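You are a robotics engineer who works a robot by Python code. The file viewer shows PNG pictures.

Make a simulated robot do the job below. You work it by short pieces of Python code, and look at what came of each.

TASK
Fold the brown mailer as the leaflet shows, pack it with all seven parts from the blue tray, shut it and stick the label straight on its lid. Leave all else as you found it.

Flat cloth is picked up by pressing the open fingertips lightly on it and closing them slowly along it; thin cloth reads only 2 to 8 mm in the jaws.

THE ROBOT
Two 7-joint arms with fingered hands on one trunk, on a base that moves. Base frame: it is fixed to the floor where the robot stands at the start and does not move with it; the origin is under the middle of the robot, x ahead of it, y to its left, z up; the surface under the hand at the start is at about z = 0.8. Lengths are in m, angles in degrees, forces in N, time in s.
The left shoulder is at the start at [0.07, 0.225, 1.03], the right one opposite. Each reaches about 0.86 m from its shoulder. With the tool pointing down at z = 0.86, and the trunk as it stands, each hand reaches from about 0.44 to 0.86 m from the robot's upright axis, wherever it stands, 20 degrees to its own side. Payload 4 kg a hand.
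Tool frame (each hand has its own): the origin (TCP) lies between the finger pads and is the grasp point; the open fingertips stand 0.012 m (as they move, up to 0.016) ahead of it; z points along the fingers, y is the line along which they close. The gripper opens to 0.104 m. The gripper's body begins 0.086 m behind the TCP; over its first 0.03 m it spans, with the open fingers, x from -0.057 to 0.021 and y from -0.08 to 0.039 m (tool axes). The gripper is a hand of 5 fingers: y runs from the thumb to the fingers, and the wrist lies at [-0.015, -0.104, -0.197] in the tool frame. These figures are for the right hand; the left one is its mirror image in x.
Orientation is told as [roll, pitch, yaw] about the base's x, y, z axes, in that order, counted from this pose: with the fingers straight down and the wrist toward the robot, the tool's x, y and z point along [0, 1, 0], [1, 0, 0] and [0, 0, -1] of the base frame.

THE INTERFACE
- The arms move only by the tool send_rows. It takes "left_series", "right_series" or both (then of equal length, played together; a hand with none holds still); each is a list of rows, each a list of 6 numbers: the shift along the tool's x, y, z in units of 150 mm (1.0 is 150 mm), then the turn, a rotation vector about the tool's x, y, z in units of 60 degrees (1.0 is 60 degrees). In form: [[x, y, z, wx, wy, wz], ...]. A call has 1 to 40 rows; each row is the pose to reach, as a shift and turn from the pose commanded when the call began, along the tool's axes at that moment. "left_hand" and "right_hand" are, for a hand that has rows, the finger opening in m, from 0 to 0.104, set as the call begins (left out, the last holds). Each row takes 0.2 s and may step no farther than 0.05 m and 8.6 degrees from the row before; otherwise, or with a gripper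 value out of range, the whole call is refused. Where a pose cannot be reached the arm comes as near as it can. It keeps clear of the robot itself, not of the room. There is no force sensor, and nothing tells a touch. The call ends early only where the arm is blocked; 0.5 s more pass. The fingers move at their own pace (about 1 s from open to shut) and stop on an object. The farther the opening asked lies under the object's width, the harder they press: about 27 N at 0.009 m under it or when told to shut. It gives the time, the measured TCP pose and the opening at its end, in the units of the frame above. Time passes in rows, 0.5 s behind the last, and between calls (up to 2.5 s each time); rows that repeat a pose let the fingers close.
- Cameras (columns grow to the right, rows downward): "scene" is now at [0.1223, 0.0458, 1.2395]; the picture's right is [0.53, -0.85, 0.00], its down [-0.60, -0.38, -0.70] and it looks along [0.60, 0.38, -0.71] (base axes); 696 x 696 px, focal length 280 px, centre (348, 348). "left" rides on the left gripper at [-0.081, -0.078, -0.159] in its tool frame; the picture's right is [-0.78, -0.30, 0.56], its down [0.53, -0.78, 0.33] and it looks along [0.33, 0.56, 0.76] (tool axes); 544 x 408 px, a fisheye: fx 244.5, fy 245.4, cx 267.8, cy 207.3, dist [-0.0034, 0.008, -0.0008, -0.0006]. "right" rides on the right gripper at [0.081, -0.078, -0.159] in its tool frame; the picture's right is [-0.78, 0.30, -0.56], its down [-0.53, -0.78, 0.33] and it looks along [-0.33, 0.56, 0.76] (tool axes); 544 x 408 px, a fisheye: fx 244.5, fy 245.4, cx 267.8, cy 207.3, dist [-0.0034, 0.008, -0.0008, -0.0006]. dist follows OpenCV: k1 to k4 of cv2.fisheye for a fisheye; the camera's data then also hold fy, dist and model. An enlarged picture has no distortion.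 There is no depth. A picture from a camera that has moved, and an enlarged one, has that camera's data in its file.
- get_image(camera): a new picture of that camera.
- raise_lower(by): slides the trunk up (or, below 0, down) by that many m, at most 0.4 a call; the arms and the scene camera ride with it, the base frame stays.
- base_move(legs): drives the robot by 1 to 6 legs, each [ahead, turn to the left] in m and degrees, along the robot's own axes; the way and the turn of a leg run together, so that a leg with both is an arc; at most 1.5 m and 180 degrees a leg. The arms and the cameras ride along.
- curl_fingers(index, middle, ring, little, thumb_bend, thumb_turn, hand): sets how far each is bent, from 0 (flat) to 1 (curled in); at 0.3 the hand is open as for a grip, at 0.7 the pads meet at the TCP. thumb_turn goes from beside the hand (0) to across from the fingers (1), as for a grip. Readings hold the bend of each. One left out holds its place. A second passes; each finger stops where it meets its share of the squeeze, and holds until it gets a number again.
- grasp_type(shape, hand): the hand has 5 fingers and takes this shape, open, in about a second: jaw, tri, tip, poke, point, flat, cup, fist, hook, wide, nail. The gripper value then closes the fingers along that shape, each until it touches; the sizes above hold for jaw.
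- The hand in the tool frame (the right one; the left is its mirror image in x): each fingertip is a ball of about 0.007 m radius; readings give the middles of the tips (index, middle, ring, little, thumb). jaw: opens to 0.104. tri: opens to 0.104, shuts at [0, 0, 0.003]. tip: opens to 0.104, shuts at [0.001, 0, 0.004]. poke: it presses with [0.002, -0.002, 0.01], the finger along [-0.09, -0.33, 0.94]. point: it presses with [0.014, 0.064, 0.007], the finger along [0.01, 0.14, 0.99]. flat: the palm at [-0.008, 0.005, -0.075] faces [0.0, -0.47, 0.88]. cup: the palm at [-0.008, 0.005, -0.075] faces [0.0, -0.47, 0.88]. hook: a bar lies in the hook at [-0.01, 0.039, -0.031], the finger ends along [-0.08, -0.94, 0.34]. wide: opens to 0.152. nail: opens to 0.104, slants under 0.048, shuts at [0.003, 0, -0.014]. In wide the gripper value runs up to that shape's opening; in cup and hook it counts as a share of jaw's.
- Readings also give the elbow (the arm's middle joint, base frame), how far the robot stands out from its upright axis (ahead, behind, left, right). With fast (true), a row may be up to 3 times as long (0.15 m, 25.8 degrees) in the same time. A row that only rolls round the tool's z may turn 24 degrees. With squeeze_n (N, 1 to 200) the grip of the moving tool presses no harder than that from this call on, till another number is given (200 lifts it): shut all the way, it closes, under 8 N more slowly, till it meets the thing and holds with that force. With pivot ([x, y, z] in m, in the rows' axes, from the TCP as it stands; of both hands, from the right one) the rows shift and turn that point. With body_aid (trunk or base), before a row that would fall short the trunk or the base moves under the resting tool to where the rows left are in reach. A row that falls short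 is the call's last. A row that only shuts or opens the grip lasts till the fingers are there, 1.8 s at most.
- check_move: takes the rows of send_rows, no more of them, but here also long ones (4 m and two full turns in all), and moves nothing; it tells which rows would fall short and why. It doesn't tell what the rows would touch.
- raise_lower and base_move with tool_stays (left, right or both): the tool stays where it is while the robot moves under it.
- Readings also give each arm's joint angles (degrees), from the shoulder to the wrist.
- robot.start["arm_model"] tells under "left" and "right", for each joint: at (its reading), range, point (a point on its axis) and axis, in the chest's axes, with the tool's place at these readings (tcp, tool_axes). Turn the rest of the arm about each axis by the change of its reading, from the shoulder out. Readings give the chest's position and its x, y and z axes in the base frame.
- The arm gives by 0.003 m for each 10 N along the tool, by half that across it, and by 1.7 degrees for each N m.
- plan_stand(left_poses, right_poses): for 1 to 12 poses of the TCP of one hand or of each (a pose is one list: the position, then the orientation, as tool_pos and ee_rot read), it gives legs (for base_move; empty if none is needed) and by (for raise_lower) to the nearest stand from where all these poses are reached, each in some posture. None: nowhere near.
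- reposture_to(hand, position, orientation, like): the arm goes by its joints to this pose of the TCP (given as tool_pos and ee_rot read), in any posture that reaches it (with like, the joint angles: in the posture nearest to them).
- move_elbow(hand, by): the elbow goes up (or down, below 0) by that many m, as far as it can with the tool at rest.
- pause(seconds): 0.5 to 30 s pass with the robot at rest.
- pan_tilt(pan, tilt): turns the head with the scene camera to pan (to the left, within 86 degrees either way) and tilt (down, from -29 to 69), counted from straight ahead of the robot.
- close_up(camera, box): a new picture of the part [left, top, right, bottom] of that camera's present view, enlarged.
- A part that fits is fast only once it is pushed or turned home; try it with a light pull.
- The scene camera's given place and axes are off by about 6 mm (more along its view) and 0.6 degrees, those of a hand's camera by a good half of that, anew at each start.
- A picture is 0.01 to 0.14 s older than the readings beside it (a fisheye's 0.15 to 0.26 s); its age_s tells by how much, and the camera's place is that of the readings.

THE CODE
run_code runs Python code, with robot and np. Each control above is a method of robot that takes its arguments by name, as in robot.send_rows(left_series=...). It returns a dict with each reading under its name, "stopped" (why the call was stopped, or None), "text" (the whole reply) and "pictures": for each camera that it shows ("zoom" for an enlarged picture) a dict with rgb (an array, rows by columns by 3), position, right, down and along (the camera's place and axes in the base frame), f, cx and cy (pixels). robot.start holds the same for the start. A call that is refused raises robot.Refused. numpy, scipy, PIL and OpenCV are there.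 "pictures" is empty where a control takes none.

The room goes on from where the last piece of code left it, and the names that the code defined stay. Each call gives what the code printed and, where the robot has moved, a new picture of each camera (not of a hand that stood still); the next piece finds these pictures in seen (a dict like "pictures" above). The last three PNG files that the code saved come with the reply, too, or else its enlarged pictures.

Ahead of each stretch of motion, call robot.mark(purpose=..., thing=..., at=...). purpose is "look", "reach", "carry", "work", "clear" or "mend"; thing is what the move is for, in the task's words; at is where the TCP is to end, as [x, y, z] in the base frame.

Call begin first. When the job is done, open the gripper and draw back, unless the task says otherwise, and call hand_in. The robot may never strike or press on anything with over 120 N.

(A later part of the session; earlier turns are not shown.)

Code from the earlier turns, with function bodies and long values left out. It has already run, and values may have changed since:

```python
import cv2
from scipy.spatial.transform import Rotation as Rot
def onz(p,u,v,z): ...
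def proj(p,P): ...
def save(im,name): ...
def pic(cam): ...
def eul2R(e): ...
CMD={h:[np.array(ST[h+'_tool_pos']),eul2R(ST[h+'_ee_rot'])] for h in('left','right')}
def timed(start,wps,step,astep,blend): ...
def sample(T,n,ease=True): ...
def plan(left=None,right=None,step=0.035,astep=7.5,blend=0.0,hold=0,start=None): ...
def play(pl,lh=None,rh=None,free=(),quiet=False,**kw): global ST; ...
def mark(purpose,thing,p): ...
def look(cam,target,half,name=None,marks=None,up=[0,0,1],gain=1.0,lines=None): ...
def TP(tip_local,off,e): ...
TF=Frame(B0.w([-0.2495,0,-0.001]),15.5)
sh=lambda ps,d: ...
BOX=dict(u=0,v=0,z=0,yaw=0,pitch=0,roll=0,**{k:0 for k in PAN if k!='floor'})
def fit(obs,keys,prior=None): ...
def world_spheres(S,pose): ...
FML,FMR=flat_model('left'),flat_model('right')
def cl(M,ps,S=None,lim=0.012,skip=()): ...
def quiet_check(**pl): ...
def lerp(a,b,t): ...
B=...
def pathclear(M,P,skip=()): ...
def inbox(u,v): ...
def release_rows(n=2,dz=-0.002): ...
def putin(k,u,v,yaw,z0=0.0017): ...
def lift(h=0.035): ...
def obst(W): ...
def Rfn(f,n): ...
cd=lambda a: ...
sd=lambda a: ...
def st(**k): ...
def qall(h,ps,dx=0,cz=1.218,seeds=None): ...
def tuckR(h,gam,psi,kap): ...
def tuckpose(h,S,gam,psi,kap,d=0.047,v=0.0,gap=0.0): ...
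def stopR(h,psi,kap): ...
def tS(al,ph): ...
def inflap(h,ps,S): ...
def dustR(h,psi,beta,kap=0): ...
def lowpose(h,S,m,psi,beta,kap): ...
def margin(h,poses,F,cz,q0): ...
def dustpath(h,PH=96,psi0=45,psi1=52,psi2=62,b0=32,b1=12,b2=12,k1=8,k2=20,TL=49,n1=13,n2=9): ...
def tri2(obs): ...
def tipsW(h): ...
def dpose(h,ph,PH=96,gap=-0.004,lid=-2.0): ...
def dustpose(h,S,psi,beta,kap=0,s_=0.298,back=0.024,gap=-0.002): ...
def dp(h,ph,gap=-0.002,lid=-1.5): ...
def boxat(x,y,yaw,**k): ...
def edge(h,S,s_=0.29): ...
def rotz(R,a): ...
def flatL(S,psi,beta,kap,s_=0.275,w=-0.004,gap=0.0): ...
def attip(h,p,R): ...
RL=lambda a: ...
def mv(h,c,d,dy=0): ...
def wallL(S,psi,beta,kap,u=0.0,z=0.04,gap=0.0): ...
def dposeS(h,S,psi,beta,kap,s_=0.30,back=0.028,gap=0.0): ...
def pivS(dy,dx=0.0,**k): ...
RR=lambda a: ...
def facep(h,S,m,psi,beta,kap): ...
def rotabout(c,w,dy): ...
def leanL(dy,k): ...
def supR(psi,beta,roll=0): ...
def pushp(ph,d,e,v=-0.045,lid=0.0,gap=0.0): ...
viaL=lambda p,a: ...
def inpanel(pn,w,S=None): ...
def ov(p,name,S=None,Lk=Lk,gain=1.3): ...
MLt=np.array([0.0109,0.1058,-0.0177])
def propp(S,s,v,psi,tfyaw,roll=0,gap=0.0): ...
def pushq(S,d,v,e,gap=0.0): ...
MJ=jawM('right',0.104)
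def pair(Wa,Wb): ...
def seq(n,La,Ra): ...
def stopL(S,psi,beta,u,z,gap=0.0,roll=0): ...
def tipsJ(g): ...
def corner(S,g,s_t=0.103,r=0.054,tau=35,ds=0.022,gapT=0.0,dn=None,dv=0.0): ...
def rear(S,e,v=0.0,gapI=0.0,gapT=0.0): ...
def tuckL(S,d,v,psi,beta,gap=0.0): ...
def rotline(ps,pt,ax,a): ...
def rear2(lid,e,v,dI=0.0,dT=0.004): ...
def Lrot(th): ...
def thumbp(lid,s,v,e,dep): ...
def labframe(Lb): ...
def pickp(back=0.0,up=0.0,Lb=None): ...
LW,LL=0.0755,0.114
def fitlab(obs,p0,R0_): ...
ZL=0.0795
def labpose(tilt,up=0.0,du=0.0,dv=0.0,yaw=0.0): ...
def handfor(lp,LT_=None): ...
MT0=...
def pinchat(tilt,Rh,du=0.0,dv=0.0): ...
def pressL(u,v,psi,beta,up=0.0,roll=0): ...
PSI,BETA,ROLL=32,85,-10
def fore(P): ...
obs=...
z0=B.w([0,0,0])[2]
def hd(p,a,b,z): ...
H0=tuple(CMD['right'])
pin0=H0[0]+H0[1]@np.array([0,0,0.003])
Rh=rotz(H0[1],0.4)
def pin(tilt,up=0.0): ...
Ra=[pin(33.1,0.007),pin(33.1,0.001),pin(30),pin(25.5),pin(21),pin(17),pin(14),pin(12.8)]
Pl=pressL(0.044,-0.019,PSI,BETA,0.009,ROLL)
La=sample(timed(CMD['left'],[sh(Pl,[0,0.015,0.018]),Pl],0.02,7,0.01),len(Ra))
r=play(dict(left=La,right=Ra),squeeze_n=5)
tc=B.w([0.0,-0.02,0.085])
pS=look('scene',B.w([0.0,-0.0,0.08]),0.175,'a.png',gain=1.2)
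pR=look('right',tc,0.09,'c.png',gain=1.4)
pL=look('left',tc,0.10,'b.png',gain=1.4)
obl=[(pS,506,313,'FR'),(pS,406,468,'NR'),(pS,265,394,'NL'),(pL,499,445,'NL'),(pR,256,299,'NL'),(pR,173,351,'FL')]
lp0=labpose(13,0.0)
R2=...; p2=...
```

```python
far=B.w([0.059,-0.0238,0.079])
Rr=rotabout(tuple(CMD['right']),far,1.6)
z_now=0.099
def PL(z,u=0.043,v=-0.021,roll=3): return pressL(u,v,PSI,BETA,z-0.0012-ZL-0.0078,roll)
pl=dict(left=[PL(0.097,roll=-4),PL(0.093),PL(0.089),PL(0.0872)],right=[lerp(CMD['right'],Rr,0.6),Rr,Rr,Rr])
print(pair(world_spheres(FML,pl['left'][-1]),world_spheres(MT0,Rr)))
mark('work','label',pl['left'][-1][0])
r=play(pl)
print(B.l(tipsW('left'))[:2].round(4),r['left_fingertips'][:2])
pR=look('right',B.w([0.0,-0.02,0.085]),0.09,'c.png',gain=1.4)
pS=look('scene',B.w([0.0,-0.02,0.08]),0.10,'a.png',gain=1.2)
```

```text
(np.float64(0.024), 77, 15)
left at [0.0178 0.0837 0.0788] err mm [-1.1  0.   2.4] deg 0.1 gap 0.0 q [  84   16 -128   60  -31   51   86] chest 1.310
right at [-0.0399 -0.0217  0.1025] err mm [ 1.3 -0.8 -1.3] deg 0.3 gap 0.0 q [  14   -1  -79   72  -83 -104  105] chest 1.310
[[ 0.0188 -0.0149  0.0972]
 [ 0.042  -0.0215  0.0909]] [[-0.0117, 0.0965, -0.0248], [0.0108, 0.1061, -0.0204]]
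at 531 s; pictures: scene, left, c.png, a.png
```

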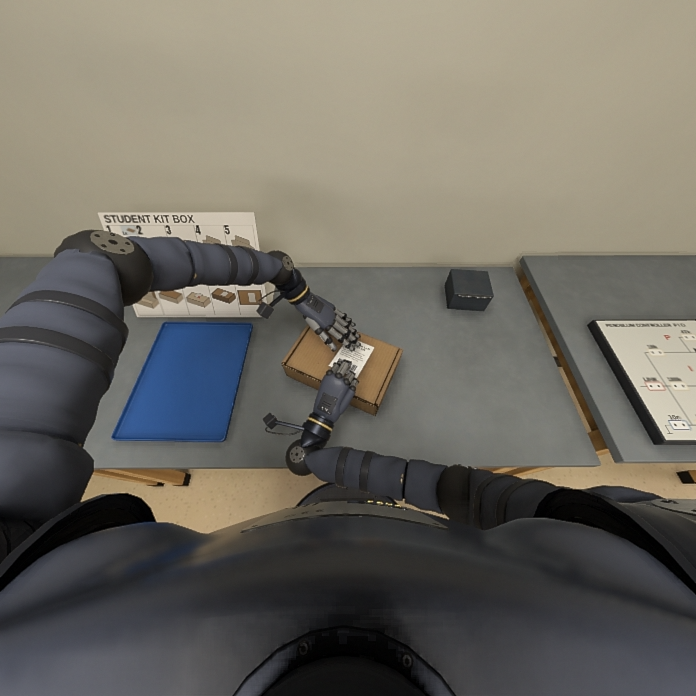

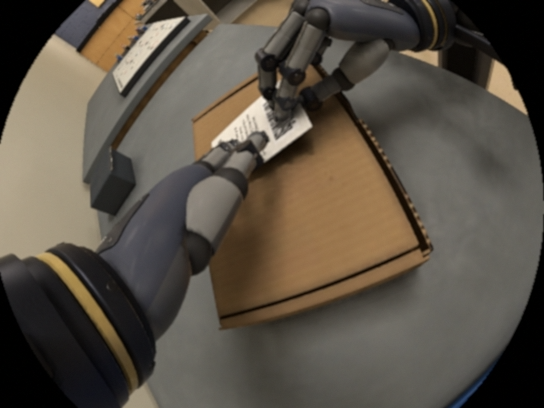

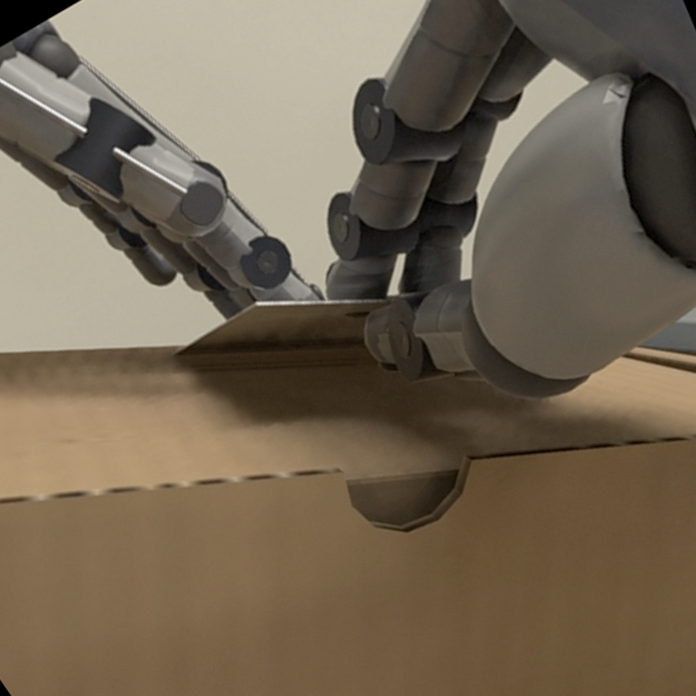

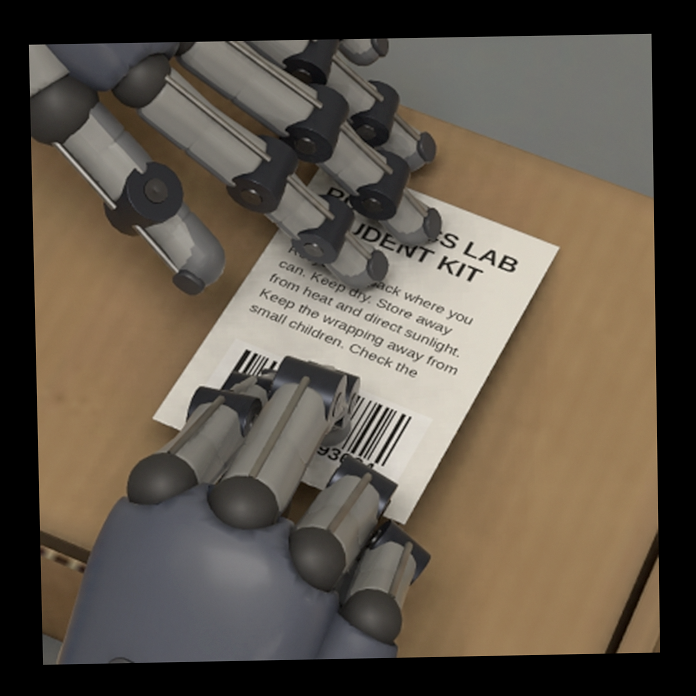

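```python
p2,R2=fitlab([(pS,559,247,'FR'),(pS,407,524,'NR'),(pS,152,419,'NL'),(pR,255,303,'NL'),(pR,176,354,'FL')],*lp0);print(B.l(p2).round(4),Rot.from_matrix(B.R.T@R2).as_euler('xyz',degrees=True).round(1))
R0_=tuple(CMD['right'])
Ra=[R0_,sh(R0_,[-0.001,0,0.001]),sh(R0_,[-0.008,0,0.001]),sh(R0_,[-0.02,0,0.001]),sh(R0_,[-0.036,-0.002,0.004]),sh(R0_,[-0.05,-0.008,0.012])]
La=[PL(z) for z in(0.0868,0.086,0.0852,0.0842,0.0832,0.0828)]
mark('clear','label',Ra[-1][0])
r=play(dict(left=La,right=Ra),rh=0.014)
print(B.l(tipsW('left'))[:2].round(4),r['left_fingertips'][:2],r['right_fingertips'])
pR=look('right',B.w([0.0,-0.02,0.085]),0.09,'c.png',gain=1.4)
pS=look('scene',B.w([0.0,-0.0,0.08]),0.175,'a.png',gain=1.2)
```

```text
res [0.5 1.4 1.2 2.2 0.2]
[ 0.0038 -0.0228  0.088 ] [ 1.3 10.9 -0.6]
left at [0.0185 0.0833 0.0755] err mm [-0.4 -0.3  3.5] deg 0.2 gap 0.0 q [  83   15 -128   59  -31   51   85] chest 1.309
right at [-0.091  -0.0308  0.1151] err mm [ 0.2 -2.  -0.7] deg 0.3 gap 0.0145 q [   9   -2  -81   76  -88 -107  102] chest 1.309
[[ 0.0193 -0.0153  0.0941]
 [ 0.041  -0.0216  0.0878]] [[-0.0117, 0.0965, -0.0248], [0.0094, 0.1057, -0.0202]] [[0.0093, 0.0148, 0.0047], [-0.0084, 0.0136, 0.0041], [-0.0245, -0.0075, -0.0569], [-0.0358, -0.0079, -0.0628], [0.0004, -0.0144, 0.0026]]
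at 533 s; pictures: scene, right, left, c.png, a.png
```

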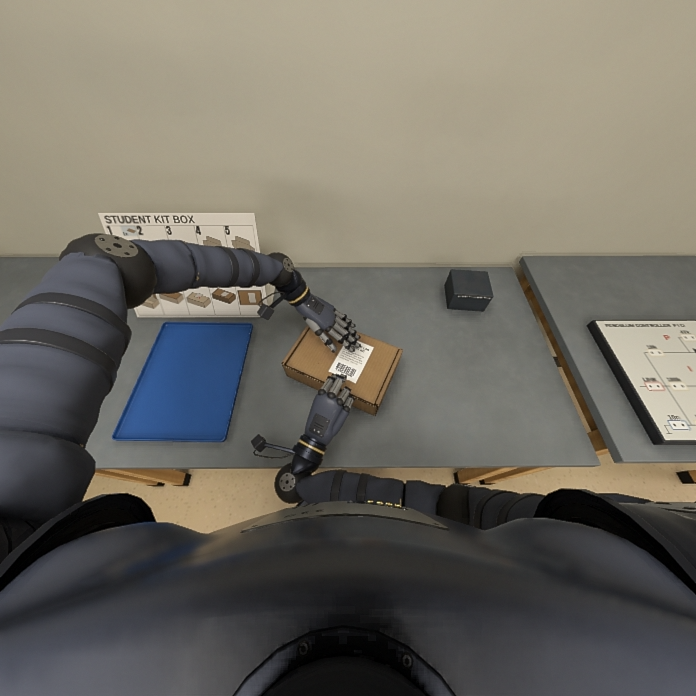

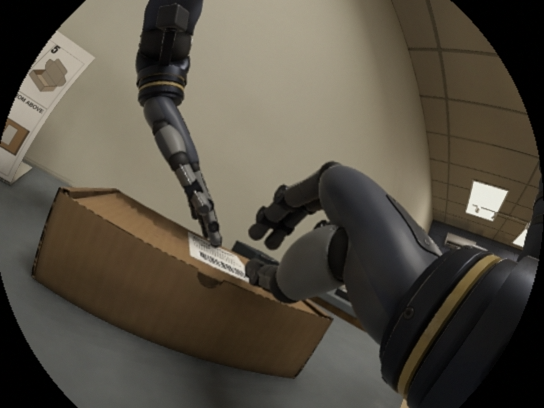

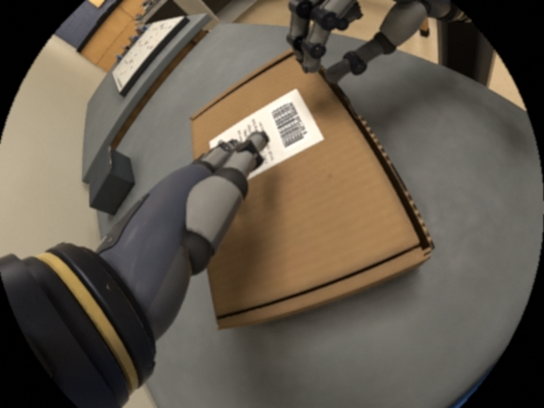

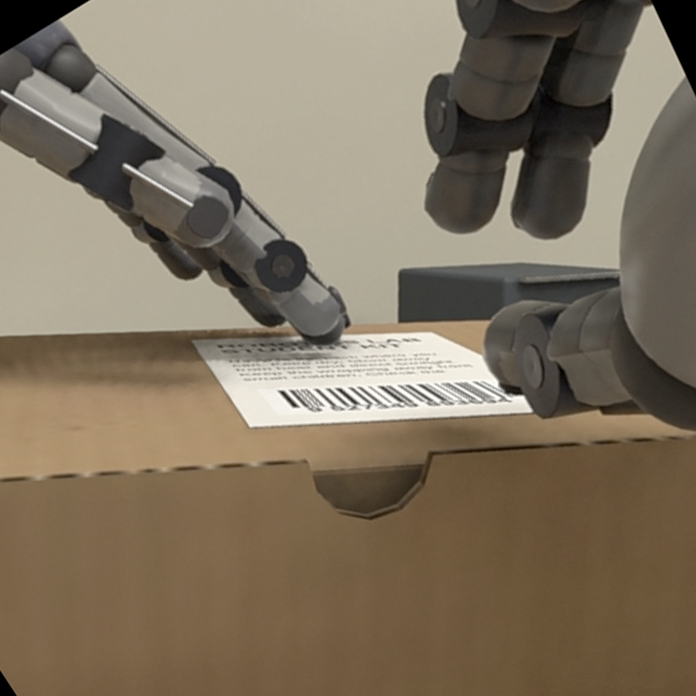

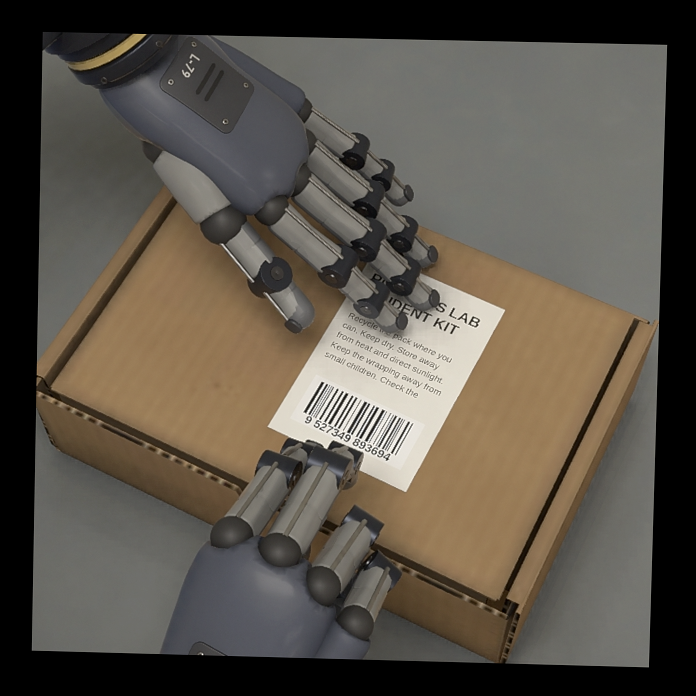

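```python
z=0.078
print('lab right edge',hd(pS,(504,310),(407,492),z));print('lid right edge',hd(pS,(639,319),(499,602),z))
print('lab near',hd(pS,(268,428),(407,492),z));print('lid front',hd(pS,(51,388),(499,602),z));print('lab left',hd(pS,(333,322),(268,428),z))
Rest=(TF.w([0.26,-0.27,0.19]),TF.R@eul2R([0,-45,5]))
Q1=sh(CMD['right'],[-0.005,-0.03,0.04])
spots=[(0.041,-0.046),(0.041,0.002),(0.002,-0.022),(-0.037,0.002),(-0.037,-0.046)]
def zs(u): return 0.0877-(0.042-u)*0.022
La=[PL(zs(0.042)-0.0075)]*2;prev=(0.043,-0.021)
for u,v in spots:
    La+=[PL(zs(prev[0])+0.003,*prev,0),PL(zs(u)+0.009,(prev[0]+u)/2,(prev[1]+v)/2,0),PL(zs(u)+0.004,u,v,0),PL(zs(u)-0.003,u,v,0),PL(zs(u)-0.0075,u,v,0),PL(zs(u)-0.0075,u,v,0)]
    prev=(u,v)
TR=timed(CMD['right'],[Q1,Rest],0.035,7,0.03);Ra=sample(TR,11);Ra+=[Ra[-1]]*(len(La)-len(Ra))
print(len(La))
for i in range(0,len(La),2): print(i,cl(FML,La[i],BOX,0.008),cl(MJ,Ra[i],BOX,0.02),pair(world_spheres(FML,La[i]),world_spheres(MJ,Ra[i]))[0])
pl=dict(left=La,right=Ra);print(quiet_check(**pl))
```

```text
lab right edge (array([ 0.0578, -0.06  ,  0.078 ]), array([-0.0566, -0.061 ,  0.078 ]), np.float64(-89.5))
lid right edge (array([ 0.0846, -0.1234,  0.078 ]), array([-0.0867, -0.1228,  0.078 ]), np.float64(-90.22))
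lab near (array([-0.0572,  0.0144,  0.078 ]), array([-0.0566, -0.061 ,  0.078 ]), np.float64(0.41))
lid front (array([-0.0873,  0.1209,  0.078 ]), array([-0.0867, -0.1228,  0.078 ]), np.float64(0.13))
lab left (array([0.0112, 0.0144, 0.078 ]), array([-0.0572,  0.0144,  0.078 ]), np.float64(-90.01))
32
0 {'lid': -6} {'front': 16} 0.082
2 {'lid': 4} {} 0.113
4 {'lid': 5} {} 0.096
6 {'lid': -6} {} 0.133
8 {'lid': 4} {} 0.18
10 {'lid': 5} {} 0.266
12 {'lid': -6} {} 0.268
14 {'lid': 4} {} 0.266
16 {'lid': 5} {} 0.254
18 {'lid': -6} {} 0.257
20 {'lid': 4} {} 0.255
22 {'lid': 5} {} 0.281
24 {'lid': -6} {} 0.287
26 {'lid': 4} {} 0.281
28 {'lid': 5} {} 0.241
30 {'lid': -6} {} 0.248
every row is in reach
at 533 s; pictures: scene
```

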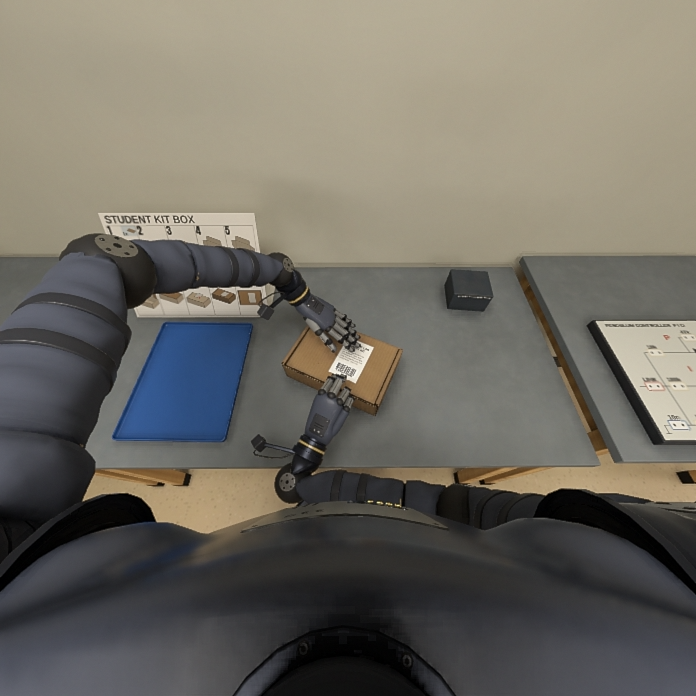

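```python
mark('work','label',La[-1][0])
r=play(pl)
print(B.l(tipsW('left'))[:3].round(4),r['left_fingertips'][:3])
pR=look('right',B.w([0.0,-0.02,0.07]),0.15,'c.png',gain=1.4)
pS=look('scene',B.w([0.0,-0.0,0.08]),0.175,'a.png',gain=1.2)
```

```text
left at [-0.0569  0.0596  0.0702] err mm [0.2 0.2 3.2] deg 0.6 gap 0.0 q [  85   26 -129   84  -44   36   93] chest 1.314
right at [ 0.1323 -0.2505  0.1894] err mm [0.9 0.5 0.4] deg 0.0 gap 0.0145 q [ 12  70 -58 122 -54 -49 114] chest 1.314
[[-0.0609 -0.0389  0.0887]
 [-0.0374 -0.0486  0.0844]
 [-0.0159 -0.0368  0.0883]] [[-0.0117, 0.0965, -0.0248], [0.0109, 0.1082, -0.0212], [0.0333, 0.0979, -0.0245]]
at 540 s; pictures: scene, right, left, c.png, a.png
```

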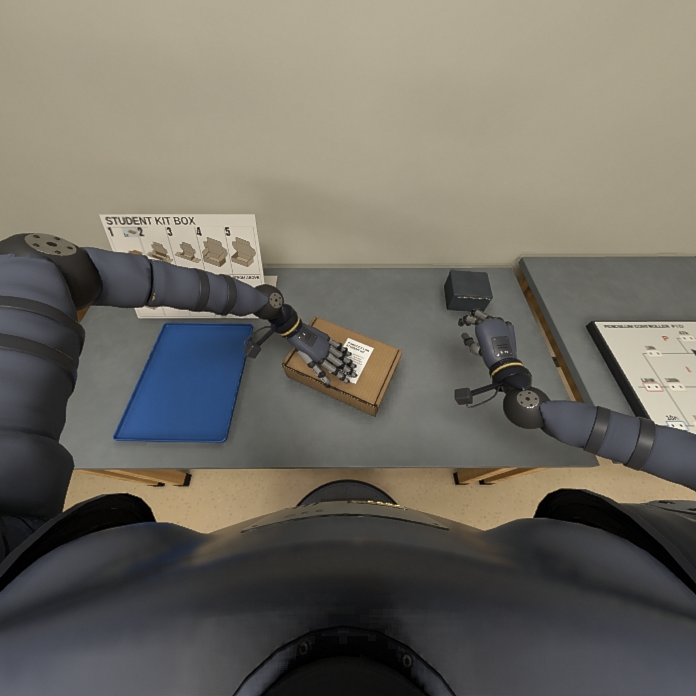

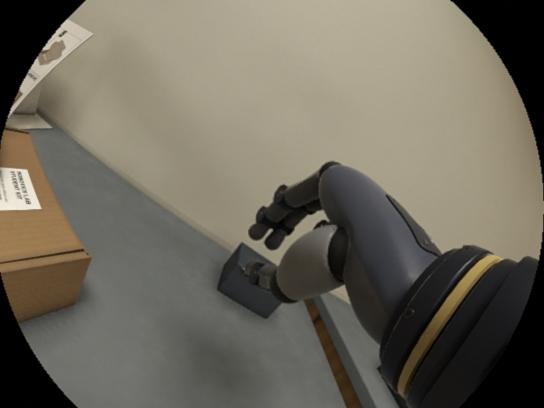

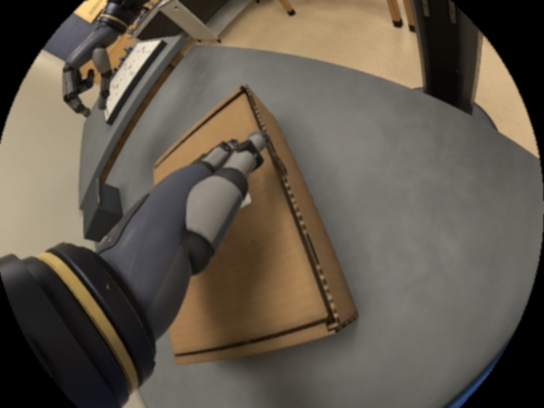

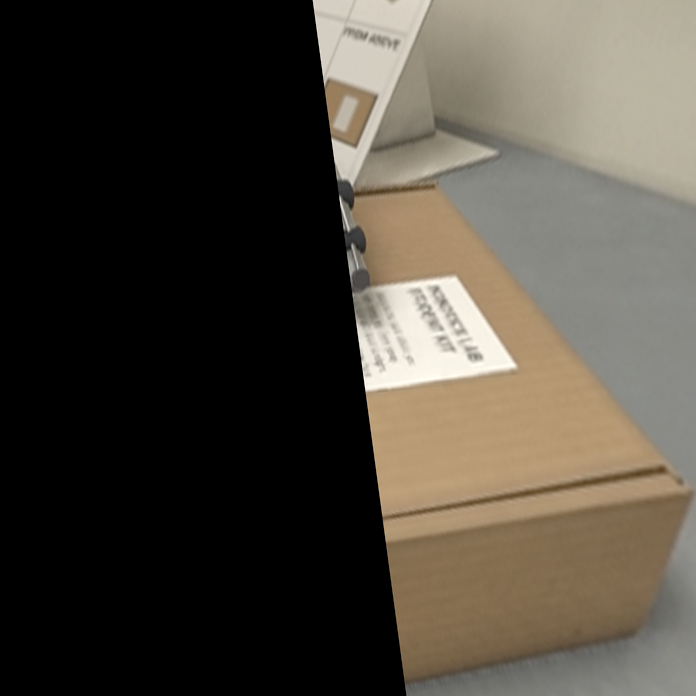

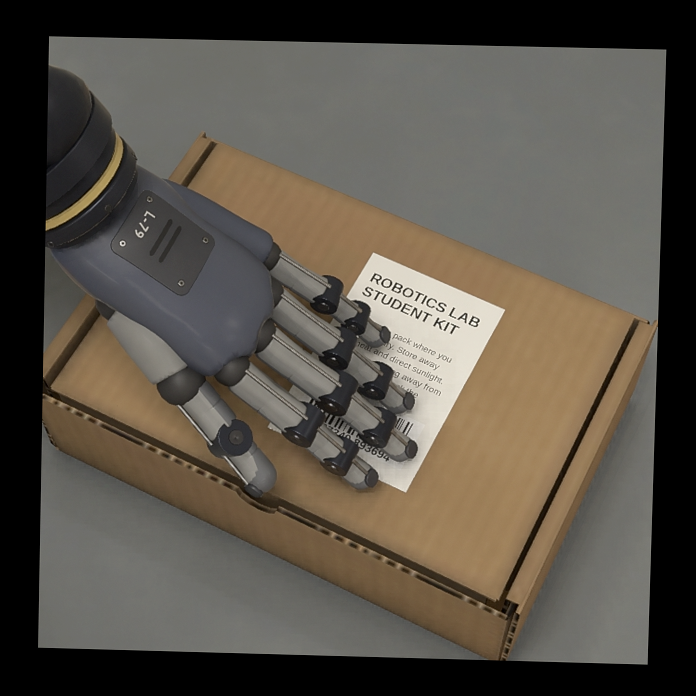

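```python
U=sh(CMD['left'],[0,0.004,0.035])
E=TP([-0.10,0.20,0.20],MLt,rotz(CMD['left'][1],25))
pl=plan(left=[U,E],step=0.035,blend=0.02)
pl['right']=[tuple(CMD['right'])]*len(pl['left'])
print([cl(FML,p,BOX,0.02) for p in pl['left']],quiet_check(**pl))
mark('clear','mailer',E[0])
r=play(pl,rh=0.104,squeeze_n=200)
pS=look('scene',B.w([0.0,-0.0,0.06]),0.19,'a.png',gain=1.2)
pL=look('left',B.w([0.0,0.0,0.05]),0.18,'b.png',gain=1.4)
pT=look('scene',TF.w([0.25,0.42,0.0]),0.28,'c.png',gain=1.2)
```

```text
[{'lid': 9}, {}, {}, {}, {}, {}, {}, {}, {}, {}, {}] every row is in reach
left at [-0.1644  0.287   0.193 ] err mm [-1.6  0.   3.2] deg 0.2 gap 0.0 q [  99   68 -123   94  -52   54  100] chest 1.316
right at [ 0.1324 -0.2503  0.1894] err mm [0.9 0.7 0.4] deg 0.0 gap 0.0973 q [ 12  70 -58 122 -54 -49 114] chest 1.316
at 545 s; pictures: scene, right, left, a.png, b.png, c.png
```

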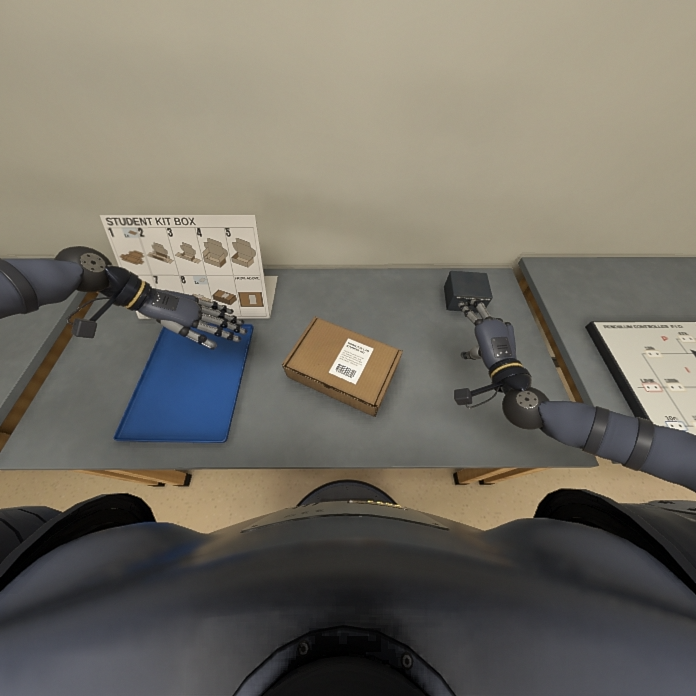

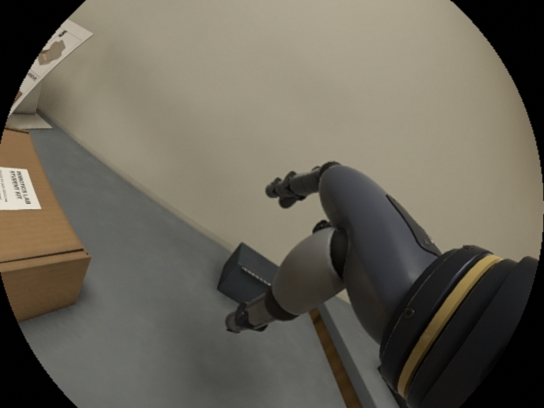

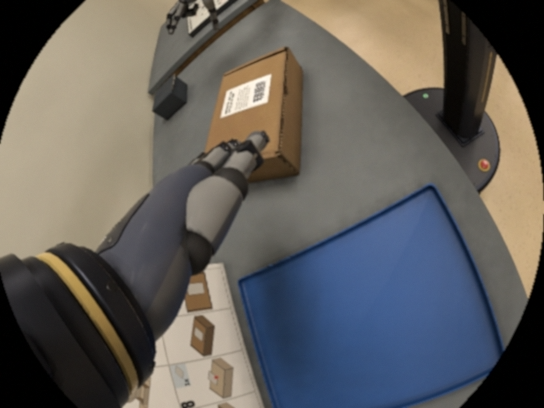

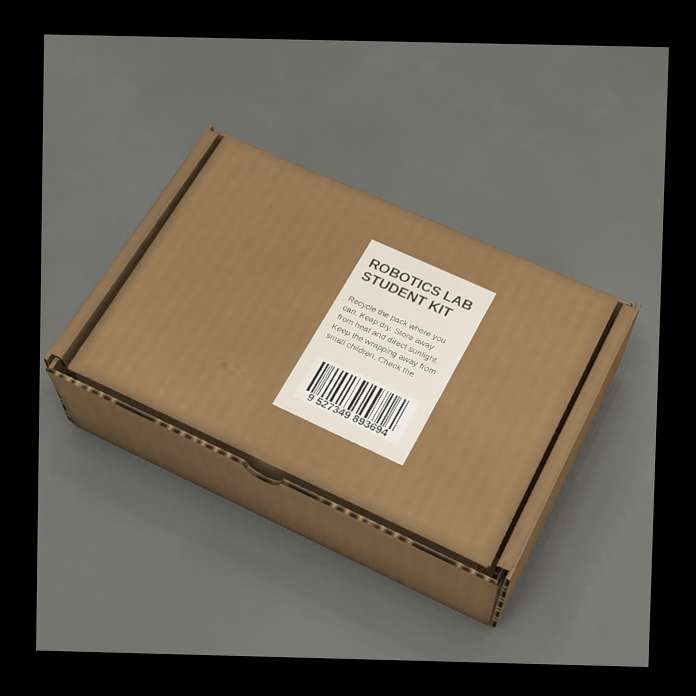

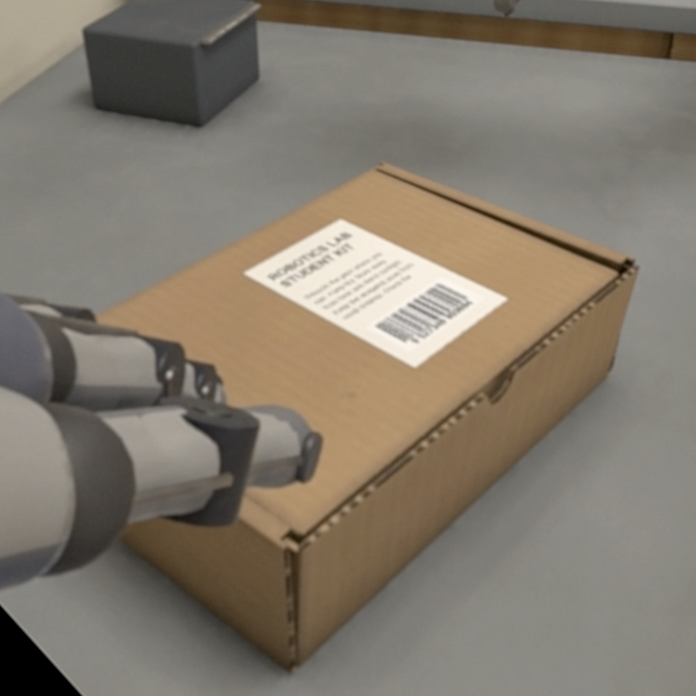

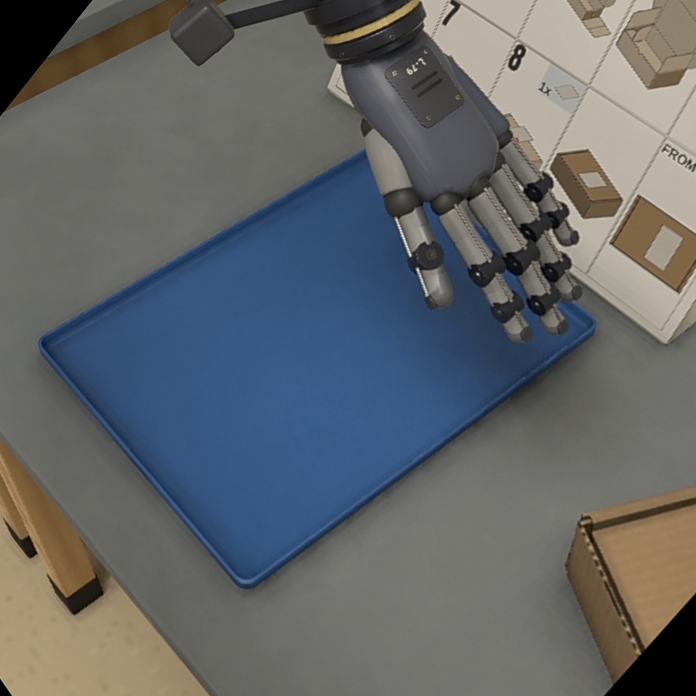

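```python
obs=[(pS,64,363,'lid',(0.334,0.1215)),(pS,489,567,'lid',(0.334,-0.1215)),(pS,641,305,'outR',(0.088,-0.211)),(pS,212,125,'outL',(0.088,0.211)),(pS,48,371,'front',(-0.1645,0.131)),(pS,499,582,'front',(-0.1645,-0.131)),(pS,493,626,'front',(-0.0865,-0.131)),(pS,71,424,'front',(-0.0865,0.131)),
(pL,381,163,'outR',(0.088,-0.211)),(pL,638,268,'front',(-0.1645,-0.131)),(pL,611,371,'front',(-0.0865,-0.131)),(pL,298,546,'front',(-0.1645,0.131)),(pL,298,668,'front',(-0.0865,0.131)),(pL,618,271,'lid',(0.334,-0.1215))]
fit(obs,['u','v','yaw','lid','front'])
z=0.077
print('label near',hd(pS,(272,404),(403,464),z)[2],'far',hd(pS,(372,239),(495,293),z)[2],'lid front',hd(pS,(64,363),(489,567),z)[2],'back',hd(pS,(224,135),(622,303),z)[2])
old=pS['rgb'].astype(float)
for k in range(4): robot.get_image(camera='scene')
p2_=look('scene',B.w([0.0,-0.0,0.06]),0.19,'a.png',gain=1.2)
df=np.abs(cv2.GaussianBlur(p2_['rgb'].astype(float),(5,5),0)-cv2.GaussianBlur(old,(5,5),0)).mean(2);print('change',df[100:640,45:645].max().round(1),df[100:640,45:645].mean().round(2))
s0=robot.start['pictures']['scene'];s1=pic('scene')
def top(p):
    xs,ys=np.meshgrid(np.linspace(0.7,-0.05,450),np.linspace(0.75,-0.65,840),indexing='ij')
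    uv=proj(p,TF.w(np.c_[xs.ravel(),ys.ravel(),np.zeros(xs.size)])).astype(np.float32).reshape(450,840,2)
    return cv2.remap(p['rgb'],uv[...,0],uv[...,1],cv2.INTER_LINEAR)
save(np.vstack([top(s0),top(s1)]),'b.png')
```

```text
{'u': -0.0005, 'v': 0.001, 'yaw': 0.2, 'lid': 87.6, 'front': 86.3} res mm [2.5 1.2 1.7 1.  2.3 1.1 1.7 3.2 0.4 1.9 3.3 1.3 0.4 2. ]
label near 0.51 far -0.51 lid front -0.03 back -0.01
change 97.7 0.71
at 550 s; pictures: a.png, b.png
```

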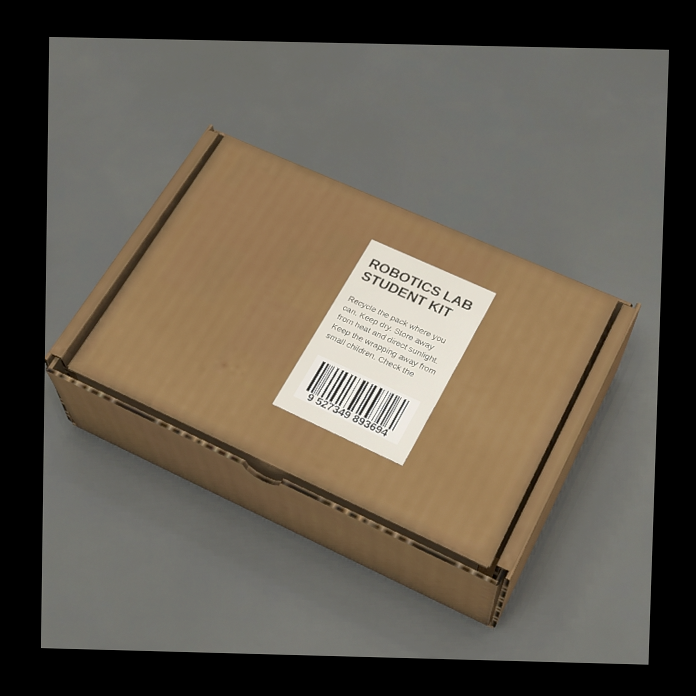

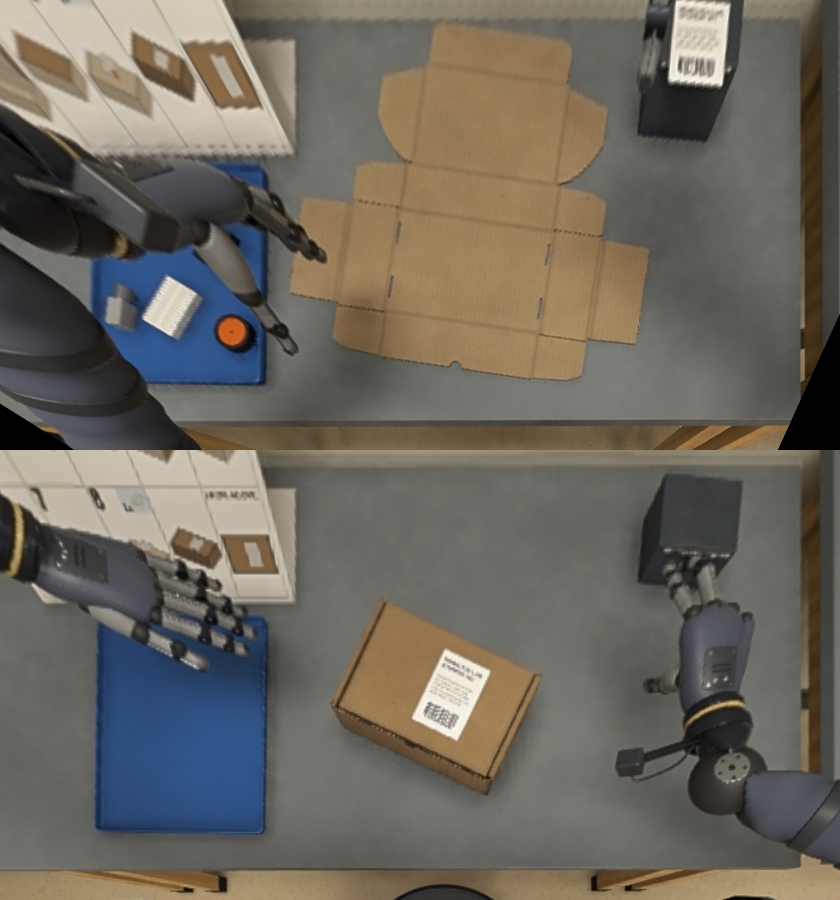

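Request:
hand_in()

```text
Handed in.
```

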